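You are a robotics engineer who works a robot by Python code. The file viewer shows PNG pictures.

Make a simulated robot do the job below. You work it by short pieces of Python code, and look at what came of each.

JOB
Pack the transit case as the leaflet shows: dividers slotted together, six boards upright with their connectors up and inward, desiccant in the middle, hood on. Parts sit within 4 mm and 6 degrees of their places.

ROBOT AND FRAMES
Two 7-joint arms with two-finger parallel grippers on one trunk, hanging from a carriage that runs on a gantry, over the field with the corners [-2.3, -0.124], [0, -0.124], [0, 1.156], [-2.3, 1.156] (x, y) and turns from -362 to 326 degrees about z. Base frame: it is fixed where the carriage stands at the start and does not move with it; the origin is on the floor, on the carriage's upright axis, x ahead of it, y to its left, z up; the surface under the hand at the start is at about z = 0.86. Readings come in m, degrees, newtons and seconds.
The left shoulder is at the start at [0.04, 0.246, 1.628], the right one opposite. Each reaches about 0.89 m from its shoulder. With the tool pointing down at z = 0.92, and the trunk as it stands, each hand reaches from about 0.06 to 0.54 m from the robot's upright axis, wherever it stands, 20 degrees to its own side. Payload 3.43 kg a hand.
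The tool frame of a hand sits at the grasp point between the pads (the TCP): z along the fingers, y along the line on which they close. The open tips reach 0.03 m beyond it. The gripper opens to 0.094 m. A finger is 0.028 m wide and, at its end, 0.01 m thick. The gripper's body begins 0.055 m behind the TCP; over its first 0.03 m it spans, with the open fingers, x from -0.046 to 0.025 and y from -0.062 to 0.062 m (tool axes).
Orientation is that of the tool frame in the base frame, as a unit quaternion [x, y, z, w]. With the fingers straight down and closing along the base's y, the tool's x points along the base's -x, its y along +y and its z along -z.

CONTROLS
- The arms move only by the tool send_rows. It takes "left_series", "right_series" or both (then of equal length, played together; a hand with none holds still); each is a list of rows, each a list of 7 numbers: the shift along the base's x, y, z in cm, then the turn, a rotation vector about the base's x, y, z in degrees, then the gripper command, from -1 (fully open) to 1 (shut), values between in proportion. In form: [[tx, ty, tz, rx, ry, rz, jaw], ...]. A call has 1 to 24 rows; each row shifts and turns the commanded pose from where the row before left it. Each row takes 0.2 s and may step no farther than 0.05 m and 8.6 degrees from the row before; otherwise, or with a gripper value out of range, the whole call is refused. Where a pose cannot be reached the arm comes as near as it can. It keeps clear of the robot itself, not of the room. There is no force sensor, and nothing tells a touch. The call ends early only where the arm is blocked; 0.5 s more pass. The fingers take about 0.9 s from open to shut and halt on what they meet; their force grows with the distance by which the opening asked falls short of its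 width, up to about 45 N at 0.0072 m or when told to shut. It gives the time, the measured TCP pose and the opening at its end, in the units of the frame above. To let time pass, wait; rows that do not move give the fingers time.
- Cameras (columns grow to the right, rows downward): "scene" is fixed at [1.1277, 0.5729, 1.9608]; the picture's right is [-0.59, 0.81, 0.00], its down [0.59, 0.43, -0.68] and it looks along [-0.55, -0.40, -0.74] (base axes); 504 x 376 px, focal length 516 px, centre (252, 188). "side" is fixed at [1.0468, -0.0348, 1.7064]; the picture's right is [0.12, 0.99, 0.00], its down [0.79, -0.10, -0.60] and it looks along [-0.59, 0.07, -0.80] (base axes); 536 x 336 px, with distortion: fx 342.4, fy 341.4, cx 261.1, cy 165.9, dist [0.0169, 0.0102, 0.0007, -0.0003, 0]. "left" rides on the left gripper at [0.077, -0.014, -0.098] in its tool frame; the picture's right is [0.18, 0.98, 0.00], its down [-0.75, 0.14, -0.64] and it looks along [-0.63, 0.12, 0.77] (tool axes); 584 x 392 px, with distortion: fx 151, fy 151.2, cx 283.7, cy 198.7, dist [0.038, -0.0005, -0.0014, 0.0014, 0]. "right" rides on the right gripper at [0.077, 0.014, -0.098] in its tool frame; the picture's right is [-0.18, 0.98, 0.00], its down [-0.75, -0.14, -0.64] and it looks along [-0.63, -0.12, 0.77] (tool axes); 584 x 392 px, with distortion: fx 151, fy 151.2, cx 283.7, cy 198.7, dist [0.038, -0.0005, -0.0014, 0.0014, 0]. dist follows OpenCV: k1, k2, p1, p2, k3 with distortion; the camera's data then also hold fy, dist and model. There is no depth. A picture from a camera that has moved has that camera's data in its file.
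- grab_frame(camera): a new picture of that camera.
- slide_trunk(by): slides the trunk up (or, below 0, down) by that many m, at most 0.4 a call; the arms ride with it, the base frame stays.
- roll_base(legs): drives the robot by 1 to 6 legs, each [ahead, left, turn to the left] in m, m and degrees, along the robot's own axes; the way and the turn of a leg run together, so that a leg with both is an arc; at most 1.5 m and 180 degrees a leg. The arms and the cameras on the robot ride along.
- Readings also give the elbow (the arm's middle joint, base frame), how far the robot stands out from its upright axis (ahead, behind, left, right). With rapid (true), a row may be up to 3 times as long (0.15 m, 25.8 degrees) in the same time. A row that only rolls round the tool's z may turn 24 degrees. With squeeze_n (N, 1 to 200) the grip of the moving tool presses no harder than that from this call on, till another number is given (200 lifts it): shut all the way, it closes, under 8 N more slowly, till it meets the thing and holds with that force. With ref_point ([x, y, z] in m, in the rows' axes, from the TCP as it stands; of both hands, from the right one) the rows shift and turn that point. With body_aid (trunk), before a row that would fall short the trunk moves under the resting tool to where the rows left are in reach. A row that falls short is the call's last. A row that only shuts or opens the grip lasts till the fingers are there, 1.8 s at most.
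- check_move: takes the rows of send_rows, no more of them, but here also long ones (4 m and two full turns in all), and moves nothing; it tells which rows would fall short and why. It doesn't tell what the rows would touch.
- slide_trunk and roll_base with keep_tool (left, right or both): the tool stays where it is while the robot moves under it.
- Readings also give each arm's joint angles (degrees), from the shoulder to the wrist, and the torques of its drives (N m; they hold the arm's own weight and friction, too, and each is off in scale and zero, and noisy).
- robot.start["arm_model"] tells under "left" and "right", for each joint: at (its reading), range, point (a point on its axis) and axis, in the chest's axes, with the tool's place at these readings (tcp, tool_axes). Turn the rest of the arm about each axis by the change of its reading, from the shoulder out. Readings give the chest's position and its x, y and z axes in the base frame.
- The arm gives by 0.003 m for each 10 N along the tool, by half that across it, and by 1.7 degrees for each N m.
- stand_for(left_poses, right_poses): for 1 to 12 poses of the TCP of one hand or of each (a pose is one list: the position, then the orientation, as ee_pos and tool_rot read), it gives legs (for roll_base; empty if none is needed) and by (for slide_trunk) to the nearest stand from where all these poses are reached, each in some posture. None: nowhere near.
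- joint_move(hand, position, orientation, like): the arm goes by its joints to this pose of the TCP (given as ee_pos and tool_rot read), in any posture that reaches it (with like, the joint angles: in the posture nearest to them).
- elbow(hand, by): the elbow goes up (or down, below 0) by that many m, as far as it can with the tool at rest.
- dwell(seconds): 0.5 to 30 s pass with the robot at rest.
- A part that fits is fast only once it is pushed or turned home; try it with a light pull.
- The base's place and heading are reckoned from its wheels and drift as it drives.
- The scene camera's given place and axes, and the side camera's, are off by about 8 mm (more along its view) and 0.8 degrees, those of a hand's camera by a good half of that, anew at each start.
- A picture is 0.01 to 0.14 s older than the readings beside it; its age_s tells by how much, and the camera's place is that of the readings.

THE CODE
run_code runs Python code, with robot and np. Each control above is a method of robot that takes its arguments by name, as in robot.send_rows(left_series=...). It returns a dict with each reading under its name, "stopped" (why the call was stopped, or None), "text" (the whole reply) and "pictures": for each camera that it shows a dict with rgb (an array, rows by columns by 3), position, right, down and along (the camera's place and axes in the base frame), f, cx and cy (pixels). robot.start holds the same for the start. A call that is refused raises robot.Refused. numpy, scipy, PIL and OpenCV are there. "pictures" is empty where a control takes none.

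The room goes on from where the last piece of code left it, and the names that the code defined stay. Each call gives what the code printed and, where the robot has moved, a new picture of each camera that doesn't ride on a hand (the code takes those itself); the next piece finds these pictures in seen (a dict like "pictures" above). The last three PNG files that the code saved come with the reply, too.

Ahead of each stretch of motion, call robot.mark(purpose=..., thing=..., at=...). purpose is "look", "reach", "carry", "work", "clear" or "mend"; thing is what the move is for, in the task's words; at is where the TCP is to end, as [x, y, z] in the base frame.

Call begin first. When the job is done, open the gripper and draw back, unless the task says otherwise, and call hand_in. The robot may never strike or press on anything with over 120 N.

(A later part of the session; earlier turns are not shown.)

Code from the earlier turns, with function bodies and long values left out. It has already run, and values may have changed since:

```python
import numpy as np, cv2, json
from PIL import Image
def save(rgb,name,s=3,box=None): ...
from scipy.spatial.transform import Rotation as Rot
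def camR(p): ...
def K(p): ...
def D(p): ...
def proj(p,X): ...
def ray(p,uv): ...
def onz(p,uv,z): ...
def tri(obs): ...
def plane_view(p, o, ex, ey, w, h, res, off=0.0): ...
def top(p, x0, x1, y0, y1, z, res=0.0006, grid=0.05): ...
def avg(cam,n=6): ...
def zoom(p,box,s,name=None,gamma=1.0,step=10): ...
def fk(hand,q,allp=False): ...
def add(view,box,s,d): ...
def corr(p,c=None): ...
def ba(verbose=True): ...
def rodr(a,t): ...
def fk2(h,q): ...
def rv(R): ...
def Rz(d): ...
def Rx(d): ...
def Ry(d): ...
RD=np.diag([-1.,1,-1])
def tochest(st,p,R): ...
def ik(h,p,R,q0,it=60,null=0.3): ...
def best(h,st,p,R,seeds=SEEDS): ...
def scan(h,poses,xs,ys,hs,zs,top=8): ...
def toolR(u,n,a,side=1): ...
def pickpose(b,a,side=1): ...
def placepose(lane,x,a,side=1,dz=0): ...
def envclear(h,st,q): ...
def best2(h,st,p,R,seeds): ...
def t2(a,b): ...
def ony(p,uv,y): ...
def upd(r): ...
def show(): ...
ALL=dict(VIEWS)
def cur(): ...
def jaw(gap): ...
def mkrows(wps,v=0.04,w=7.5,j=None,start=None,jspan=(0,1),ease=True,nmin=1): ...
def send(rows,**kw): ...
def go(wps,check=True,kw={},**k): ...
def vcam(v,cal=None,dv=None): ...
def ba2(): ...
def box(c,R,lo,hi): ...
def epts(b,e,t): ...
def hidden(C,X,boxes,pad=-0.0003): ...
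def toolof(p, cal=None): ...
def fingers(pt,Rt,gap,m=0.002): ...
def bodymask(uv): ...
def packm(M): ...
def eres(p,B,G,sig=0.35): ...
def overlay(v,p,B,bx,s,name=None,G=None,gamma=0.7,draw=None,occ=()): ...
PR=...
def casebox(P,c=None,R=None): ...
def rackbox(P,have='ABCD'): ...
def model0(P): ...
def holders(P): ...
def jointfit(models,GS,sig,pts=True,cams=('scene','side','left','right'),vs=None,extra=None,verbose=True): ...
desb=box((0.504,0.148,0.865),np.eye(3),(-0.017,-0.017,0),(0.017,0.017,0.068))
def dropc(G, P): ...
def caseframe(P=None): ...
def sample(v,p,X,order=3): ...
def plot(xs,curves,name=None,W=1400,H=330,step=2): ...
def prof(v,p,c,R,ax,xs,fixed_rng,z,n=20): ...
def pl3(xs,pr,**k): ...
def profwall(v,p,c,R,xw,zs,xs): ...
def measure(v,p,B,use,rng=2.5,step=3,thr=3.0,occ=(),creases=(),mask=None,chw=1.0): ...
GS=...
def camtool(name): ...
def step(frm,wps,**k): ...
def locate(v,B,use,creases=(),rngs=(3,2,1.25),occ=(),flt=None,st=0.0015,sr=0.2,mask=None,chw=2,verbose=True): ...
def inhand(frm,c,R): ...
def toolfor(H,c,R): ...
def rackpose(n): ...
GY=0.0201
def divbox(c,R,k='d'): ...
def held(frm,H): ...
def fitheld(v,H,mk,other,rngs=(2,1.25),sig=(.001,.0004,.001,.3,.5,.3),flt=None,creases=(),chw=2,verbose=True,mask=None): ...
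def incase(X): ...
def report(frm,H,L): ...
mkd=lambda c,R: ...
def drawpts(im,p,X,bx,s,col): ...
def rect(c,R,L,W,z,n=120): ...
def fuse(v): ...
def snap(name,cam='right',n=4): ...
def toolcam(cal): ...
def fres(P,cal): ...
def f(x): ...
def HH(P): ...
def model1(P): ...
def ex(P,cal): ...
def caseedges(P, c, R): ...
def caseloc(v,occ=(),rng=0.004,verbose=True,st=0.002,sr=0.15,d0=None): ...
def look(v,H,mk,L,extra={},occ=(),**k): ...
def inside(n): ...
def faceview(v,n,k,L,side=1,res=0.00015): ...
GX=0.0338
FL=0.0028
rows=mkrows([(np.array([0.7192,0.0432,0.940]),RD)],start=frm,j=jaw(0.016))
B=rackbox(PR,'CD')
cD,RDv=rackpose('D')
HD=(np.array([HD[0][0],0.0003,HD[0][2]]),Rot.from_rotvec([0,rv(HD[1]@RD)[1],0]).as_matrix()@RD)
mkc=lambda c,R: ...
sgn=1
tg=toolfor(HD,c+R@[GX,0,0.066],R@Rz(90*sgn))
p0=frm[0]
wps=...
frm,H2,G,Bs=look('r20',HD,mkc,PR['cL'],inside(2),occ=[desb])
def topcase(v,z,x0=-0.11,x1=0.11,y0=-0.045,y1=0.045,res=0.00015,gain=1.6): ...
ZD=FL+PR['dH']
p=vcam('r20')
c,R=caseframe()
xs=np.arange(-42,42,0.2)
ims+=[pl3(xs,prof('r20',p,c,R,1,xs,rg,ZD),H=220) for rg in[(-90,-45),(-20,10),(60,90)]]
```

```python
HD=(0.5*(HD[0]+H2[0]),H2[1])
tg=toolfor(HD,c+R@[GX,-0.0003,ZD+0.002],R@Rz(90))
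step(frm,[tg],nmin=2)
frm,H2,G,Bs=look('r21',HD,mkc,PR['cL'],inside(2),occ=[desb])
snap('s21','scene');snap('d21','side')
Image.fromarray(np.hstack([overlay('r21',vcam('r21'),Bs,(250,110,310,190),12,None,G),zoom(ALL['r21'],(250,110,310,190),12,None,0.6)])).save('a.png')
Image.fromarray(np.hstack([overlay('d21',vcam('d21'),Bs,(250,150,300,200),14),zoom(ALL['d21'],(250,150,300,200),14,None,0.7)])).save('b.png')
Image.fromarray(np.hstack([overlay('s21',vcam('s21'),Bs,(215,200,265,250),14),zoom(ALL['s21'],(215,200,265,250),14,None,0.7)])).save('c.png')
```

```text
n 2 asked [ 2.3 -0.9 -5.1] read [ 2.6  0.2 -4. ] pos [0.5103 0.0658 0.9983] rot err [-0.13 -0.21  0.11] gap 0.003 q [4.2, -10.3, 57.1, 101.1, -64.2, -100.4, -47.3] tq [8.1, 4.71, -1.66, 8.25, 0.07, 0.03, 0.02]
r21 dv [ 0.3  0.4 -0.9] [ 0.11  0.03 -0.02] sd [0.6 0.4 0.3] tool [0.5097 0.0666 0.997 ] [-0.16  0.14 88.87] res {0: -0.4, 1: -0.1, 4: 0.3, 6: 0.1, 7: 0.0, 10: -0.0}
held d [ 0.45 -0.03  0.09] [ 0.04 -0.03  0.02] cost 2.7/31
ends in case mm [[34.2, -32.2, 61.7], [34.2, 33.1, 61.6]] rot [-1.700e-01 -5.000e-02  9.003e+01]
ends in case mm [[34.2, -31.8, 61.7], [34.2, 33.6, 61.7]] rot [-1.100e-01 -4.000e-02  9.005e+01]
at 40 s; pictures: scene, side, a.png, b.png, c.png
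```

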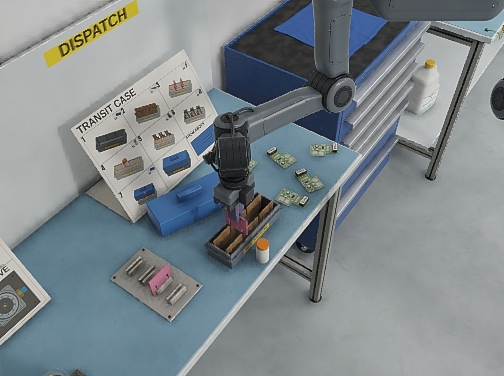

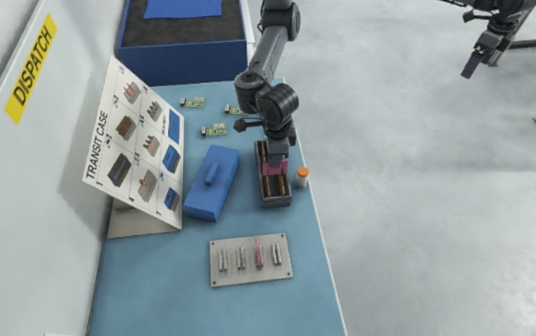

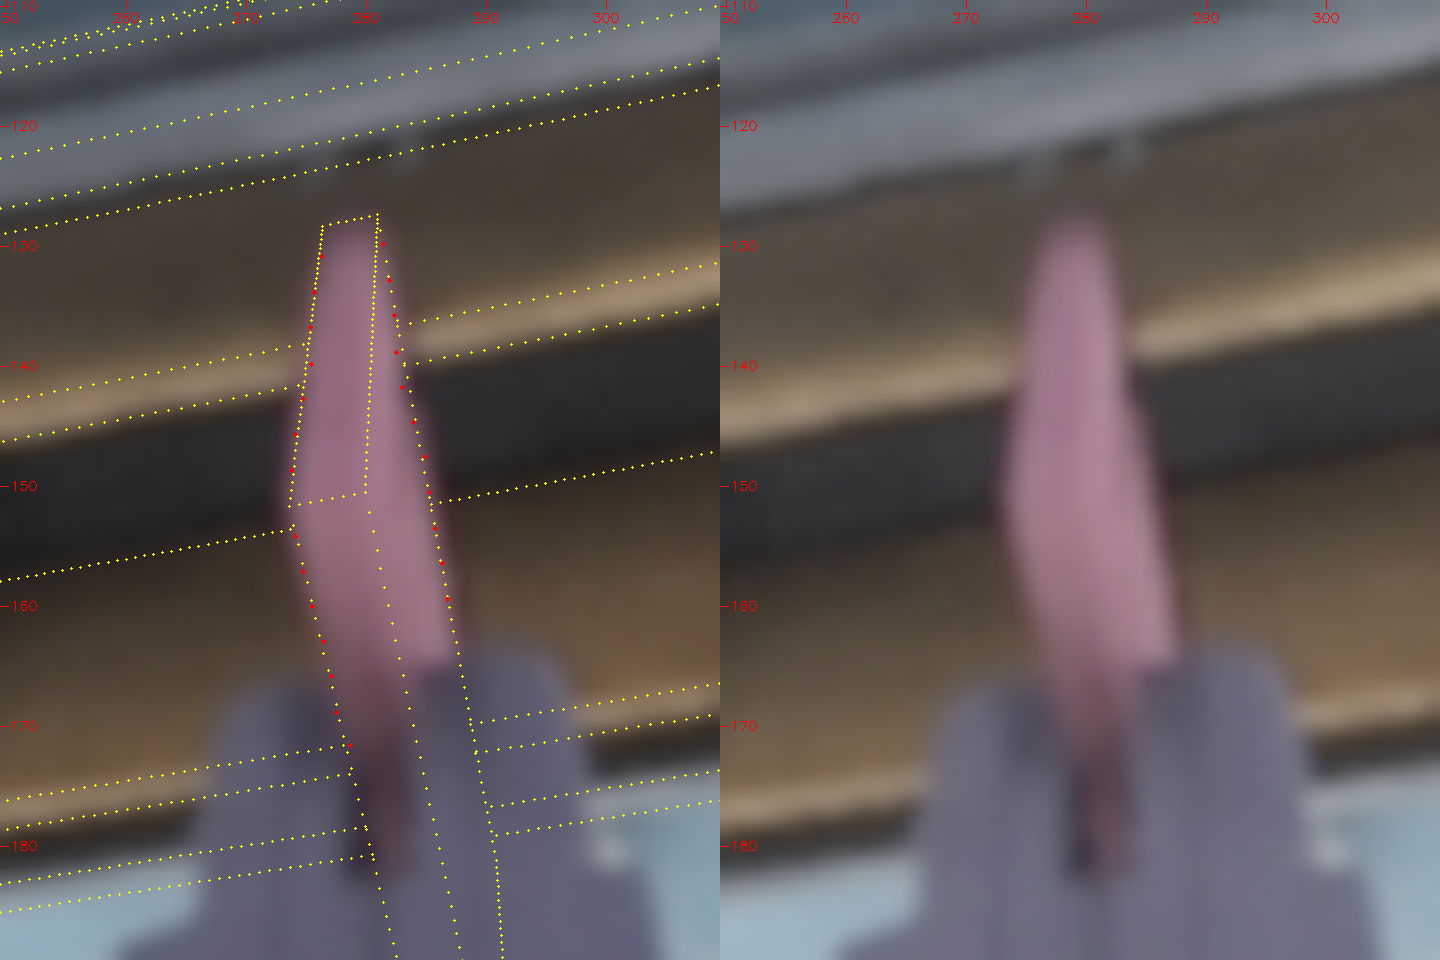

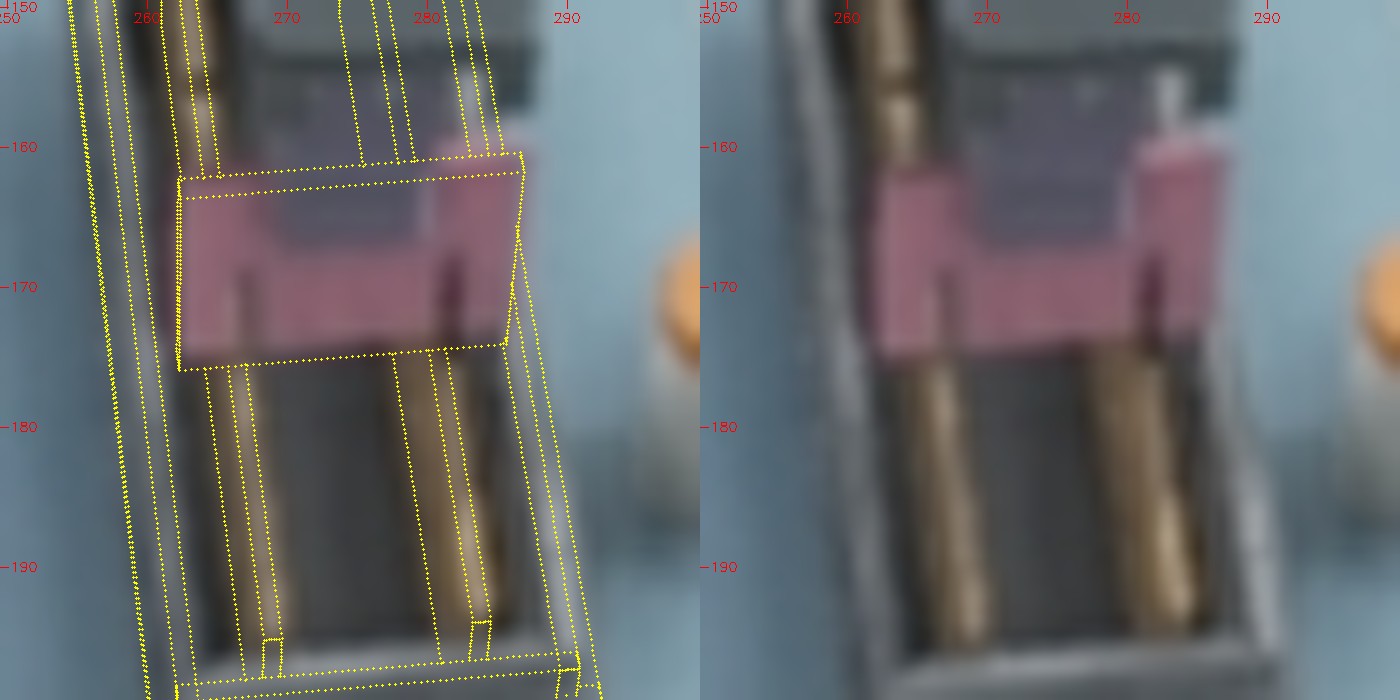

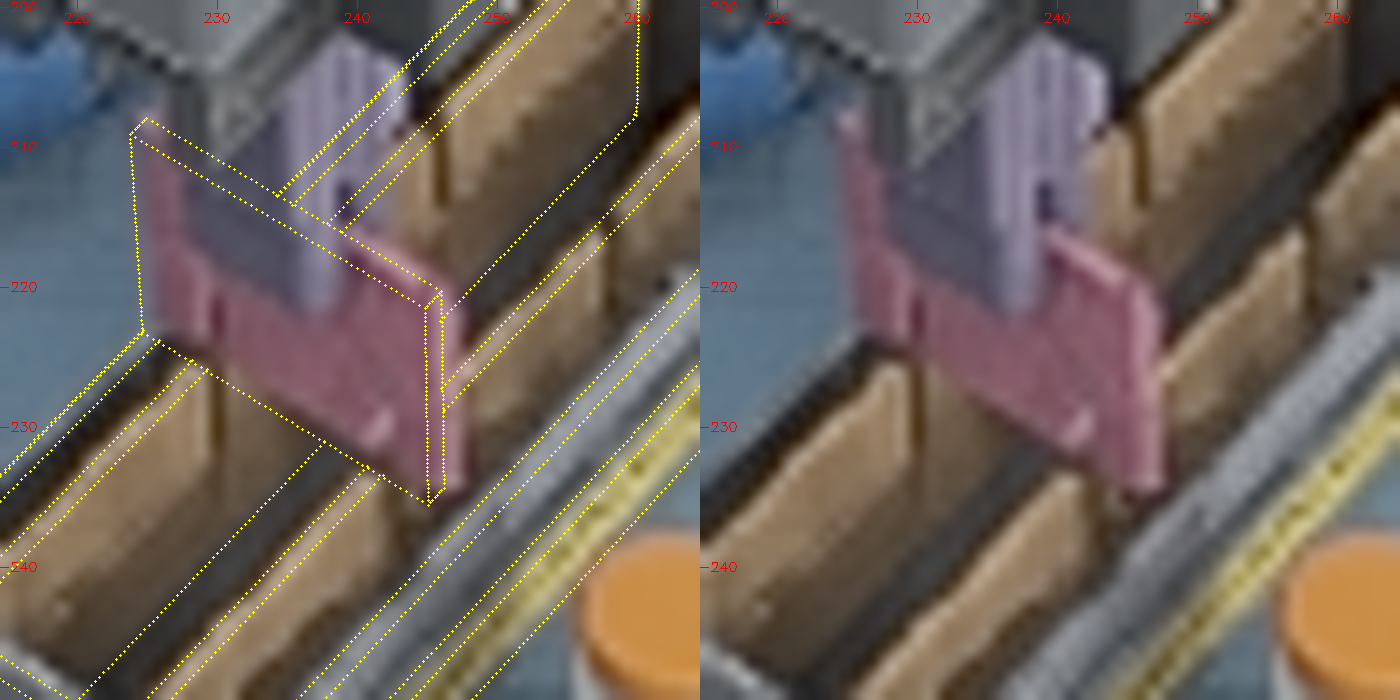

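```python
HD=(0.5*(HD[0]+H2[0]),H2[1])
tg1=toolfor(HD,c+R@[GX+0.0001,-0.0006,ZD+0.001],R@Rz(90)); tg=toolfor(HD,c+R@[GX+0.0001,-0.0006,ZD-0.022],R@Rz(90))
rows=mkrows([tg1],start=frm)+mkrows([tg],start=tg1,nmin=5)
send(rows); show()
frm,H2,G,Bs=look('r22',HD,mkc,PR['cL'],inside(2),occ=[desb])
snap('s22','scene');snap('d22','side')
Image.fromarray(np.hstack([overlay('r22',vcam('r22'),Bs,(250,110,310,190),12,None,G),zoom(ALL['r22'],(250,110,310,190),12,None,0.6)])).save('a.png')
Image.fromarray(np.hstack([zoom(ALL['d22'],(250,150,300,200),14,None,0.7),zoom(ALL['s22'],(215,200,265,250),14,None,0.7)])).save('b.png')
```

```text
{'t': 42.0, 'stopped': None, 'right_ee_pos': [0.511, 0.0642, 0.9736], 'right_tool_rot': [-0.699, 0.715, -0.001, -0.002], 'right_finger_gap': 0.003, 'right_joint angles': [0.2, -5.9, 51.8, 96.6, -63.2, -94.5, -42.6], 'right_joint torques': [7.41, 5.44, -0.77, 7.96, 0.07, -0.07, 0.04], 'robot x, y, heading': [0.0001, 0.252, 35.0], 'chest position': [-0.001, 0.2483, 1.5191]}
r22 dv [-0.5  0.8 -0.7] [0.09 0.01 0.15] sd [0.6 0.4 0.2] tool [0.5101 0.0647 0.9723] [-3.000e-02  1.800e-01  8.896e+01] res {0: -0.5, 1: -0.1, 2: -0.8, 4: 0.2, 6: -0.3, 7: -0.2, 10: -0.1}
held d [0.38 0.03 0.05] [ 0.06 -0.05  0.11] cost 3.3/28
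ends in case mm [[34.6, -33.9, 37.0], [34.4, 31.5, 37.0]] rot [ 2.000e-02 -0.000e+00  9.014e+01]
ends in case mm [[34.6, -33.5, 37.0], [34.3, 31.9, 37.0]] rot [1.000e-01 1.000e-02 9.025e+01]
at 42 s; pictures: scene, side, a.png, b.png
```

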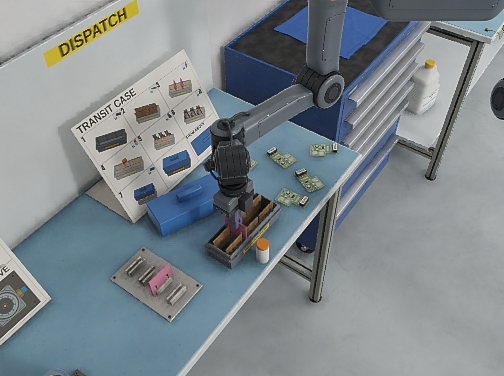

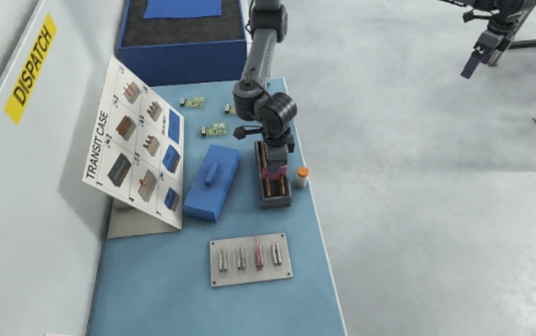

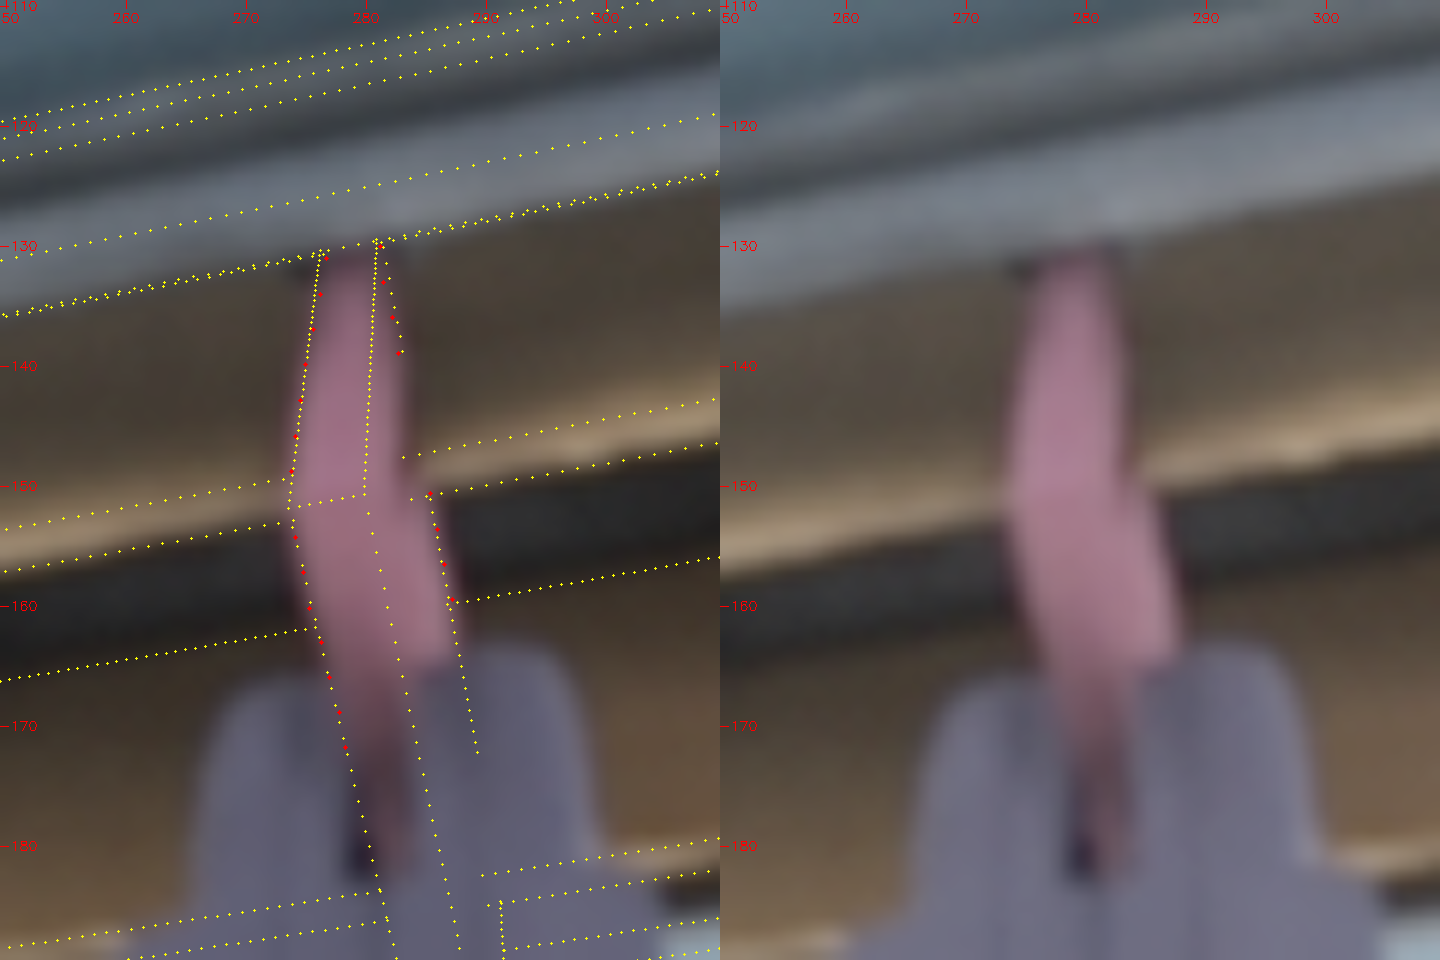

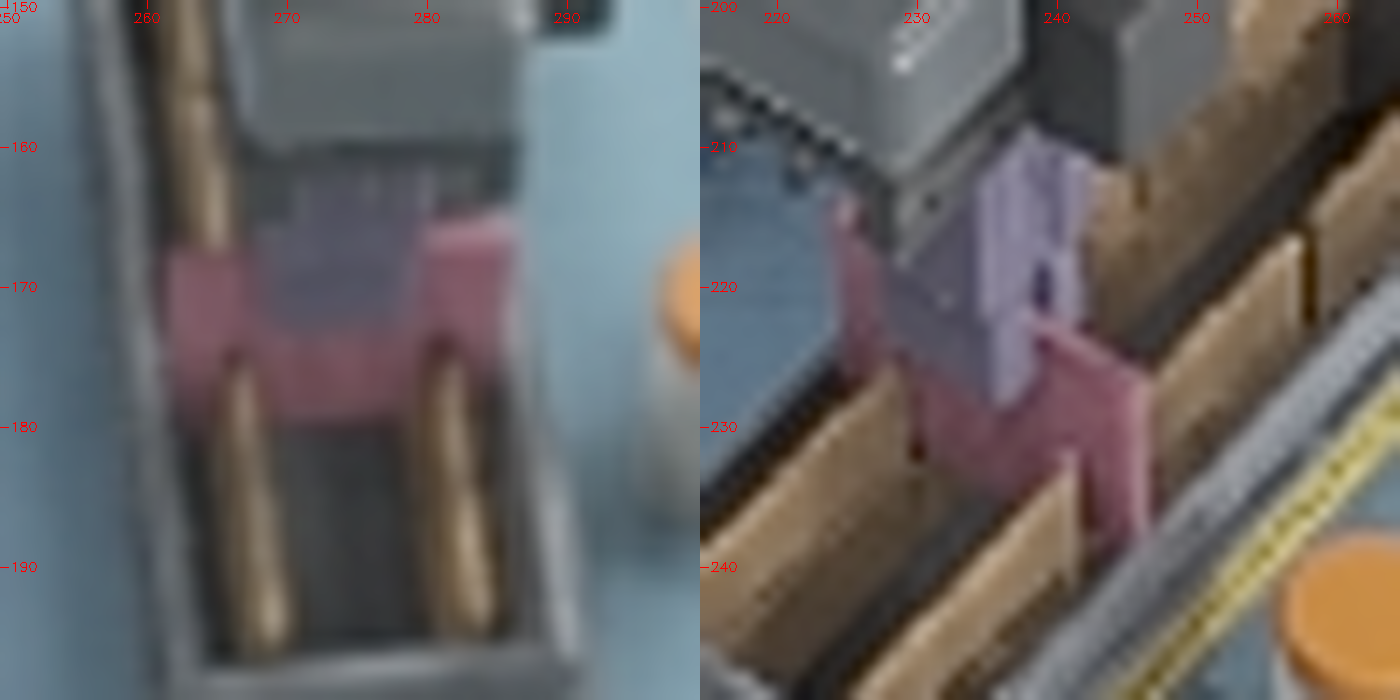

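```python
tg1=toolfor(HD,c+R@[GX+0.0001,-0.0007,0.036],R@Rz(90)); tg=toolfor(HD,c+R@[GX+0.0001,-0.0007,0.025],R@Rz(90))
rows=mkrows([tg1],start=frm)+mkrows([tg],start=tg1,nmin=3,ease=False)
send(rows); show()
frm,H2,G,Bs=look('r23',HD,mkc,PR['cL'],inside(2),occ=[desb])
snap('s23','scene');snap('d23','side')
Image.fromarray(np.hstack([overlay('r23',vcam('r23'),Bs,(250,110,310,190),12,None,G),zoom(ALL['r23'],(250,110,310,190),12,None,0.6)])).save('a.png')
```

```text
{'t': 43.1, 'stopped': None, 'right_ee_pos': [0.51, 0.0631, 0.9615], 'right_tool_rot': [-0.699, 0.715, -0.002, -0.003], 'right_finger_gap': 0.003, 'right_joint angles': [-2.0, -3.5, 48.3, 94.5, -62.0, -91.2, -40.3], 'right_joint torques': [6.43, 5.93, -0.21, 8.29, 0.03, 0.03, 0.06], 'robot x, y, heading': [0.0001, 0.252, 35.0], 'chest position': [-0.001, 0.2482, 1.5191]}
r23 dv [ 0.7  1.3 -0.9] [ 0.06 -0.01  0.13] sd [0.6 0.3 0.3] tool [0.51   0.0652 0.96  ] [-0.11  0.27 88.9 ] res {0: -0.6, 1: -0.1, 2: -0.7, 4: 0.2, 6: -0.2, 7: -0.2, 10: -0.1}
held d [0.35 0.02 0.07] [ 0.06 -0.04 -0.02] cost 4.5/24
ends in case mm [[34.4, -33.5, 24.7], [34.3, 31.8, 24.6]] rot [-6.000e-02  8.000e-02  9.009e+01]
ends in case mm [[34.3, -33.2, 24.8], [34.3, 32.2, 24.7]] rot [2.000e-02 1.000e-01 9.007e+01]
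at 43 s; pictures: scene, side, a.png
```

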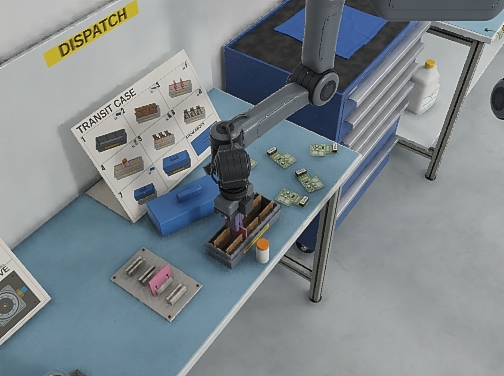

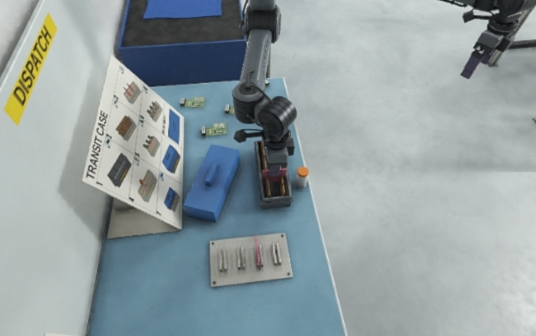

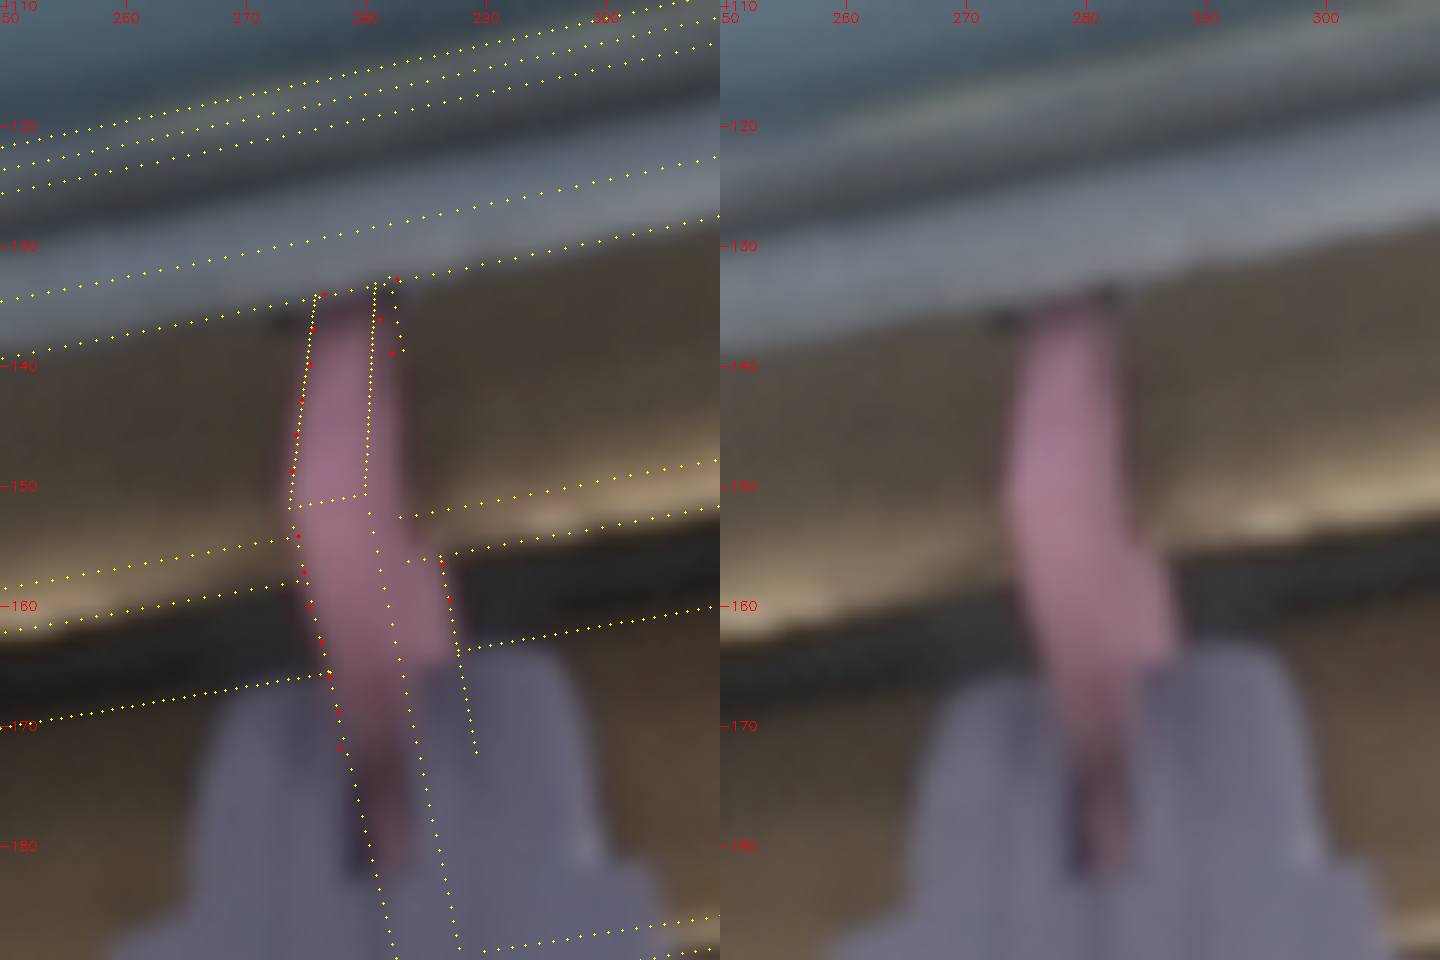

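```python
tg=toolfor(HD,c+R@[GX+0.0002,-0.0007,0.0005],R@Rz(90))
step(frm,[tg],nmin=5)
frm,H2,G,Bs=look('r24',HD,mkc,PR['cL'],inside(2),occ=[desb]); show()
snap('s24','scene');snap('d24','side')
Image.fromarray(np.hstack([overlay('r24',vcam('r24'),Bs,(250,120,310,200),12,None,G),zoom(ALL['r24'],(250,120,310,200),12,None,0.6)])).save('a.png')
Image.fromarray(np.hstack([zoom(ALL['d24'],(250,150,300,200),14,None,0.7),zoom(ALL['s24'],(215,205,265,255),14,None,0.7)])).save('b.png')
```

```text
n 5 asked [ -0.3   0.  -24.2] read [ -0.3   0.5 -22.3] pos [0.5097 0.0636 0.9392] rot err [-0.09  0.16 -0.11] gap 0.003 q [-5.2, 0.9, 42.4, 90.8, -58.6, -85.4, -37.6] tq [5.92, 6.38, 0.38, 7.38, 0.25, 0.05, 0.06]
r24 dv [ 0.8  0.7 -1.8] [0.07 0.01 0.11] sd [0.5 0.2 0.2] tool [0.5098 0.0651 0.9377] [1.000e-02 2.800e-01 8.884e+01] res {0: -0.8, 1: -0.1, 2: -0.6, 4: 0.1, 6: -0.2, 7: -0.2, 10: -0.0}
held d [0.21 0.03 0.06] [-0.02  0.07  0.  ] cost 0.5/15
ends in case mm [[34.1, -33.6, 2.4], [34.0, 31.8, 2.4]] rot [6.000e-02 1.000e-01 9.003e+01]
ends in case mm [[34.1, -33.3, 2.5], [34.0, 32.0, 2.4]] rot [-0.    0.14 90.03]
{'t': 44.4, 'stopped': None, 'right_ee_pos': [0.5097, 0.0636, 0.9392], 'right_tool_rot': [-0.699, 0.715, 0.0, -0.003], 'right_finger_gap': 0.003, 'right_joint angles': [-5.2, 0.9, 42.4, 90.8, -58.6, -85.4, -37.6], 'right_joint torques': [5.92, 6.38, 0.38, 7.38, 0.25, 0.05, 0.06], 'robot x, y, heading': [0.0001, 0.252, 35.0], 'chest position': [-0.001, 0.2483, 1.5192]}
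at 44 s; pictures: scene, side, a.png, b.png
```

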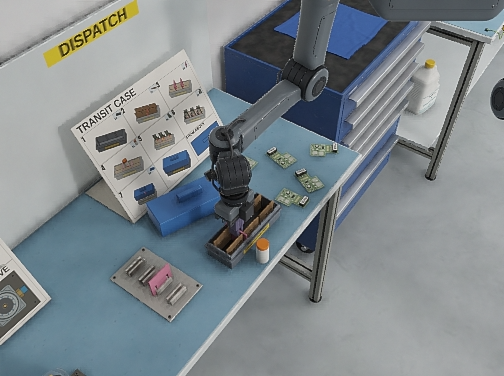

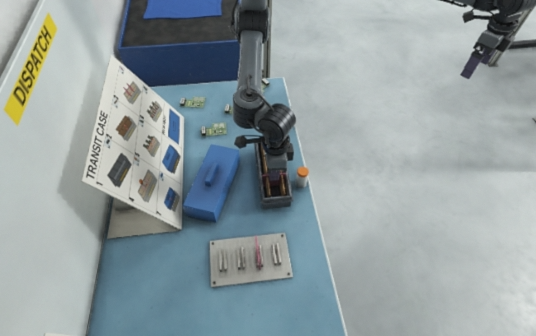

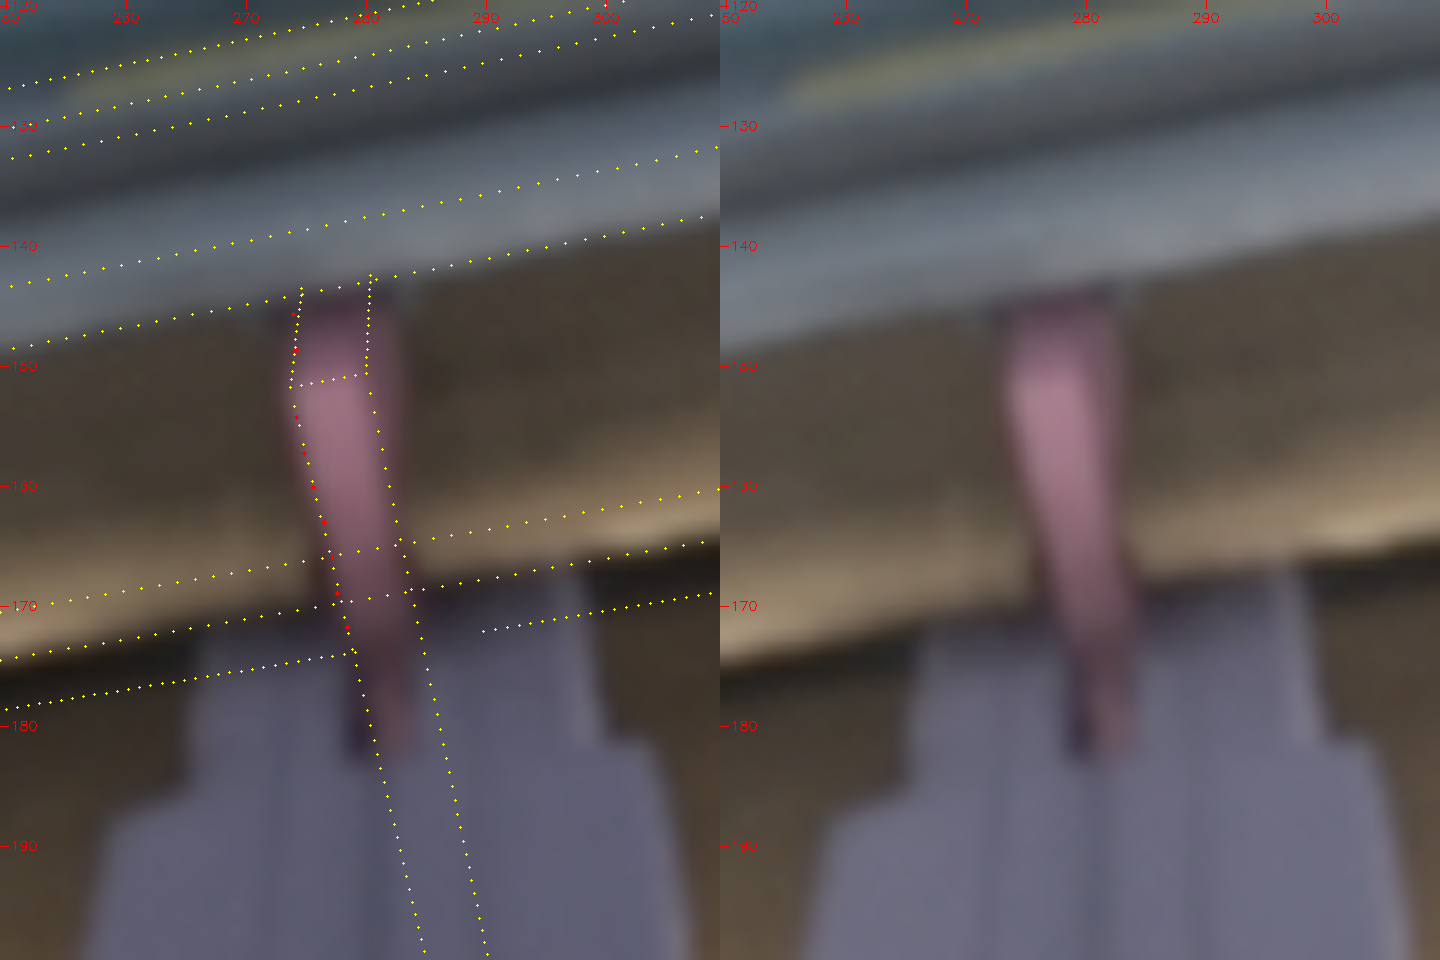

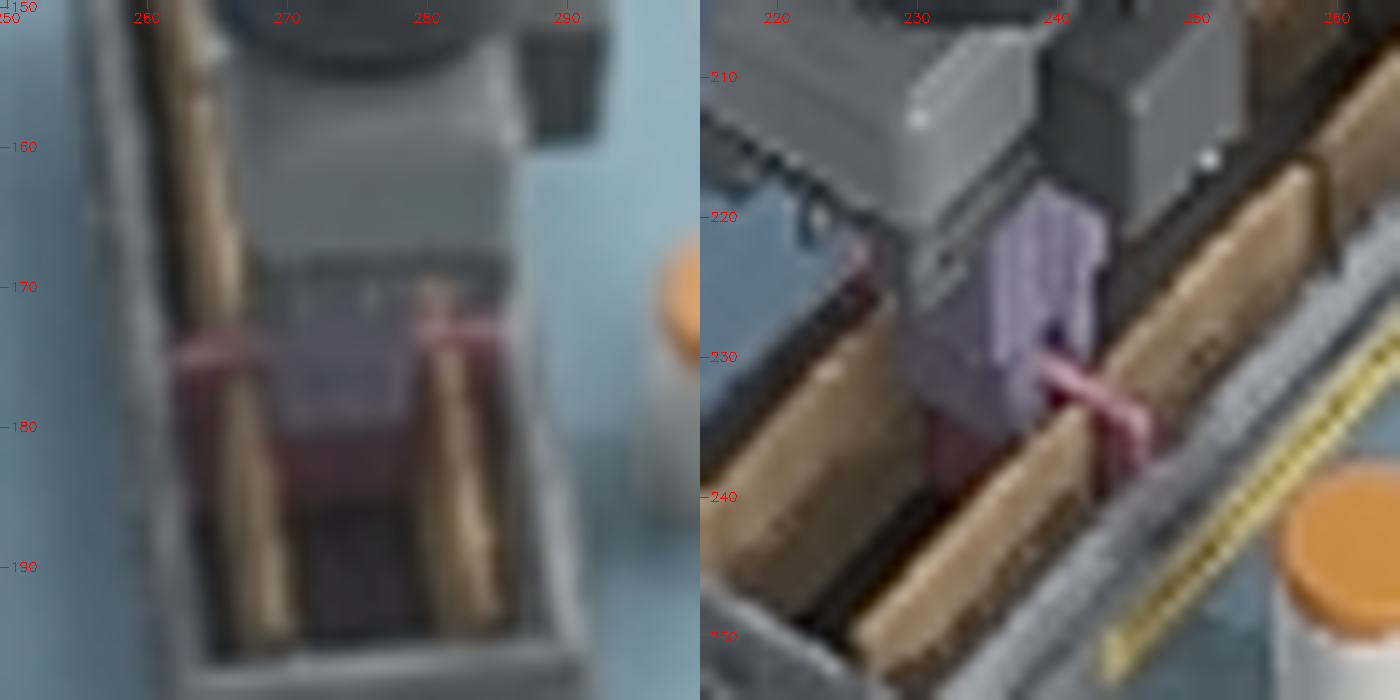

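```python
FL=0.0025; ZD=FL+PR['dH']
robot.mark(purpose='clear',thing='cross divider',at=[0.51,0.065,0.975])
r=send([[0,0,0,0,0,0,jaw(0.012)]])
robot.mark(purpose='reach',thing='cross divider',at=[0.719,-0.0018,0.940])
f0=(frm[0]+[0,0,-0.0019],frm[1]); tg=(np.array([0.7192,-0.0018,0.940]),RD)
step(f0,[(f0[0]+[0,0,0.03],f0[1]),(f0[0]+[0.025,-0.006,0.052],Rz(-12)@f0[1]),(tg[0]+[-0.025,0.006,0.048],Rz(6)@RD),(tg[0]+[0,0,0.028],RD),tg],j=jaw(0.026),jspan=(0.2,0.5),v=0.035,w=8)
snap('r25'); snap('s25','scene'); snap('d25','side')
B=rackbox(PR,'C')
frm=locate('r25',B,['plate','C'],occ=holders(PR),flt=dropc)
print(inhand(frm,*rackpose('C'))[0])
overlay('r25',vcam('r25'),B,(190,80,360,230),8,'a.png',GS['r25'])
```

```text
n 14 asked [209.4 -66.9   4.2] read [209.8 -67.7   4.2] pos [ 0.7196 -0.0031  0.9417] rot err [-0.34 -0.11 -0.34] gap 0.026 q [23.6, 23.4, 35.9, 43.5, -12.4, -75.4, 5.4] tq [13.43, 12.6, 0.46, 8.11, 0.05, -0.15, 0.04]
r25 dv [-0.8 -0.1  0.2] [-0.06  0.06  0.12] sd [0.4 0.3 0.3] cost 9.8/192 tool [ 0.7193 -0.0032  0.9418] [-0.41 -0.09 -0.23]
[0.00048196 0.00225806 0.07478676]
at 48 s; pictures: scene, side, a.png
```

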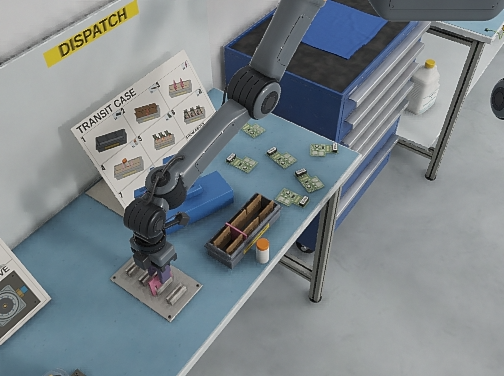

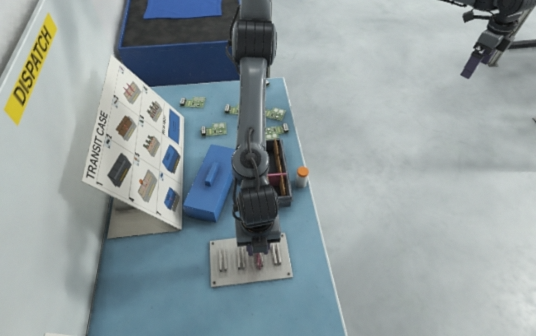

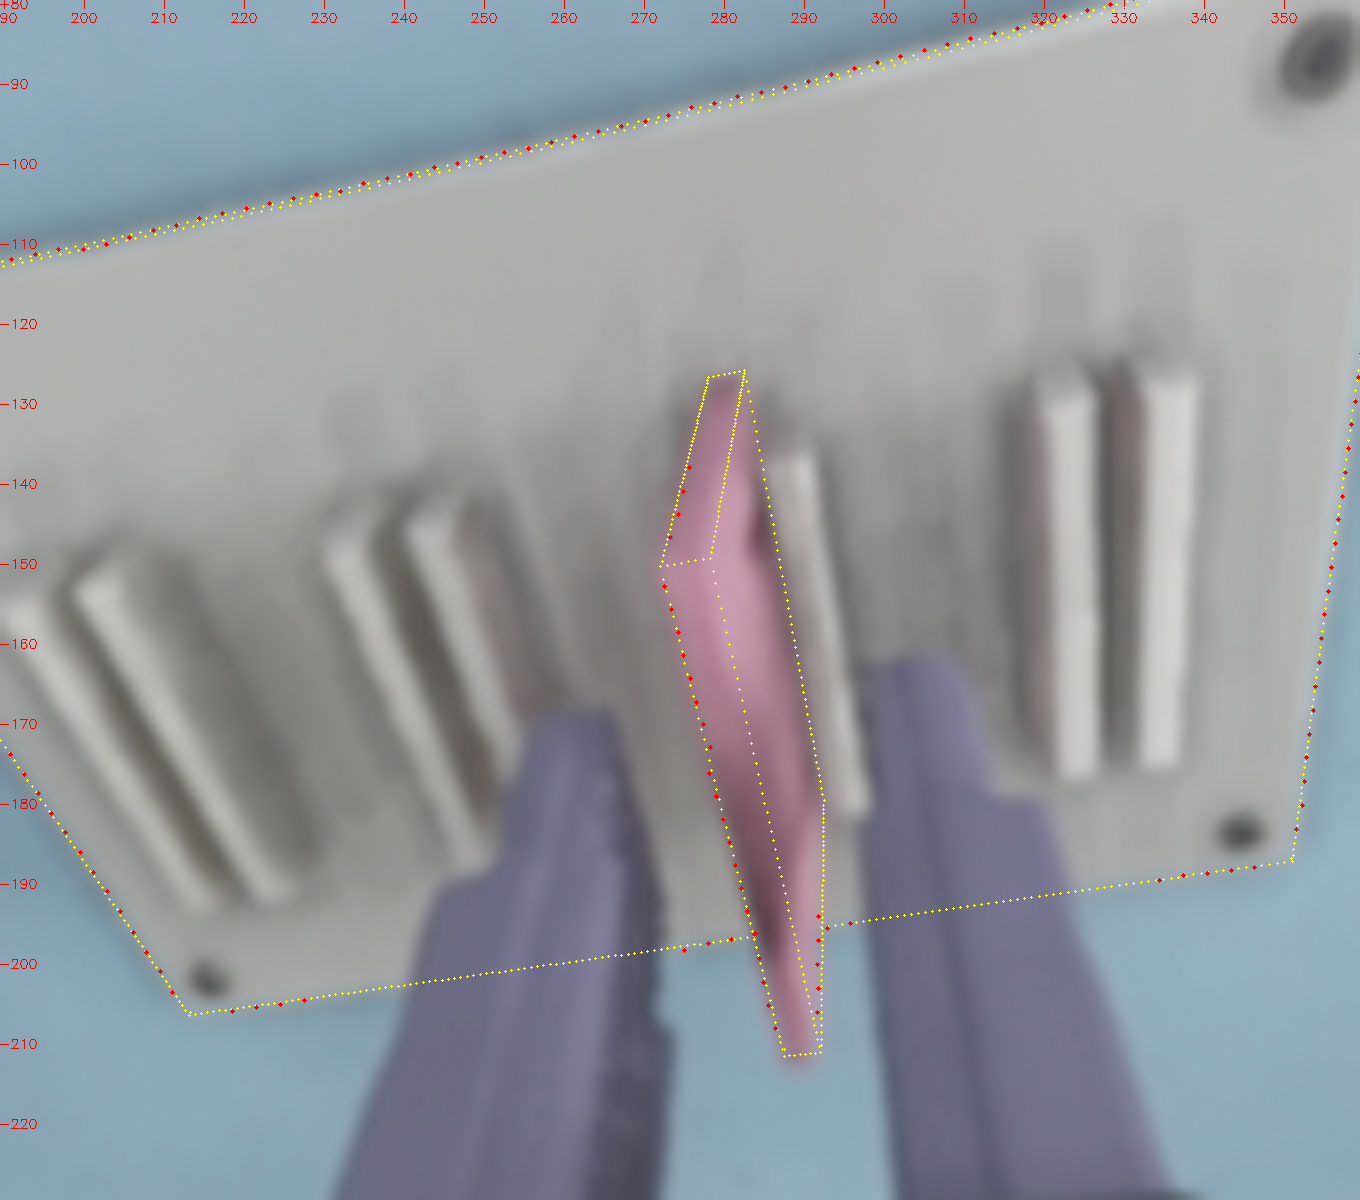

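```python
rows=mkrows([(np.array([0.7193,-0.0018,0.9402]),RD)],start=frm,j=jaw(0.016))
r=send(rows+[[0,0,0,0,0,0,1.0]],squeeze_n=30); show()
snap('r26'); B=rackbox(PR,'C'); frm=locate('r26',B,['plate'],occ=holders(PR),flt=dropc)
HC=inhand(frm,*rackpose('C')); print(HC[0],np.degrees(rv(HC[1]@RD)))
HC=(np.array([HC[0][0]-0.0004,0.0003,HC[0][2]]),Rot.from_rotvec([0,rv(HC[1]@RD)[1],0]).as_matrix()@RD)
H2,G=fitheld('r26',HC,mkc,{},rngs=(2.5,1.5)); print(HD[0],HC[0],H2[0])
tg=toolfor(HC,c+R@[-GX+0.0015,-0.0007,0.064],R@Rz(90)); p0=frm[0]
wps=[(p0+[0,0,0.035],frm[1]),(p0+[-0.004,0.0,0.068],Rz(5)@frm[1]),(p0+[-0.05,0.012,0.082],Rz(22)@frm[1]),(tg[0]+[0.022,0,0.018],Rz(-7)@tg[1]),tg]
print(robot.check_move(right_series=mkrows(wps,start=frm,v=0.035,w=8))['text'])
robot.mark(purpose='carry',thing='cross divider',at=[0.4415,0.0663,0.938])
step(frm,wps,v=0.035,w=8)
def inside(n):
    c,R=caseframe(); o={}
    if n>0: o['B']=divbox(c+R@[0,-GY,FL],R)
    if n>1: o['A']=divbox(c+R@[0,GY,FL],R)
    if n>2: o['D']=divbox(c+R@[GX,0,FL],R@Rz(90),'c')
    if n>3: o['C']=divbox(c+R@[-GX,0,FL],R@Rz(90),'c')
    return o
frm,H2,G,Bs=look('r27',HC,mkc,PR['cL'],inside(3),occ=[desb])
snap('s27','scene');snap('d27','side')
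Image.fromarray(np.vstack([overlay('r27',vcam('r27'),Bs,(130,100,380,220),5.8,None,G),zoom(ALL['r27'],(130,100,380,220),5.8,None,0.6)])).save('a.png')
Image.fromarray(topcase('r27',ZD)).save('b.png')
zoom(ALL['r27'],(0,0,584,300),2.5,'c.png',0.8,20)
```

```text
{'t': 50.3, 'stopped': None, 'right_ee_pos': [0.7189, -0.0018, 0.9394], 'right_tool_rot': [0.002, 1.0, 0.001, 0.001], 'right_finger_gap': 0.003, 'right_joint angles': [24.0, 23.4, 36.0, 42.6, -12.4, -75.1, 5.2], 'right_joint torques': [14.1, 13.2, 0.59, 8.21, 0.08, -0.04, 0.08], 'robot x, y, heading': [0.0001, 0.252, 35.0], 'chest position': [-0.001, 0.2483, 1.5191]}
r26 dv [0.3 0.3 1.3] [-0.08  0.06  0.02] sd [0.4 0.6 0.3] cost 2.2/170 tool [ 0.7198 -0.0011  0.9401] [ 0.03  0.02 -0.22]
[ 0.00084493 -0.00040451  0.07310353] [-2.50078728 -0.00379287 -0.54291753]
held d [-0.01 -0.03 -0.05] [-0.11  0.05  0.1 ] cost 6.7/31
[9.58793450e-05 2.25519857e-04 7.27161699e-02] [0.00044493 0.0003     0.07310353] [0.00045453 0.0002726  0.07315658]
every row is in reach
n 14 asked [-276.4   67.7   59.6] read [-276.    69.8   58.8] pos [0.4429 0.068  0.9982] rot err [ 0.09  0.57 -0.04] gap 0.003 q [-17.9, -11.3, 32.2, 115.6, 3.7, -95.0, -91.6] tq [3.29, 3.42, -0.19, 8.75, 0.22, -0.12, 0.12]
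r27 dv [-1.   0.1 -1. ] [0.04 0.05 0.11] sd [0.6 0.4 0.3] tool [0.4415 0.0684 0.9968] [ 0.52  0.36 89.06] res {0: -0.2, 1: -0.0, 2: -0.9, 4: 0.1, 6: -0.1, 7: -0.0, 8: -0.2, 10: -0.1}
held d [-0.15 -0.15  0.01] [ 0.07 -0.11  0.03] cost 2.1/31
ends in case mm [[-34.8, -31.6, 61.1], [-35.0, 33.8, 61.2]] rot [ 0.52  0.36 90.15]
ends in case mm [[-34.6, -31.7, 61.0], [-34.8, 33.6, 61.3]] rot [ 0.65  0.33 90.18]
at 54 s; pictures: scene, side, a.png, b.png, c.png
```

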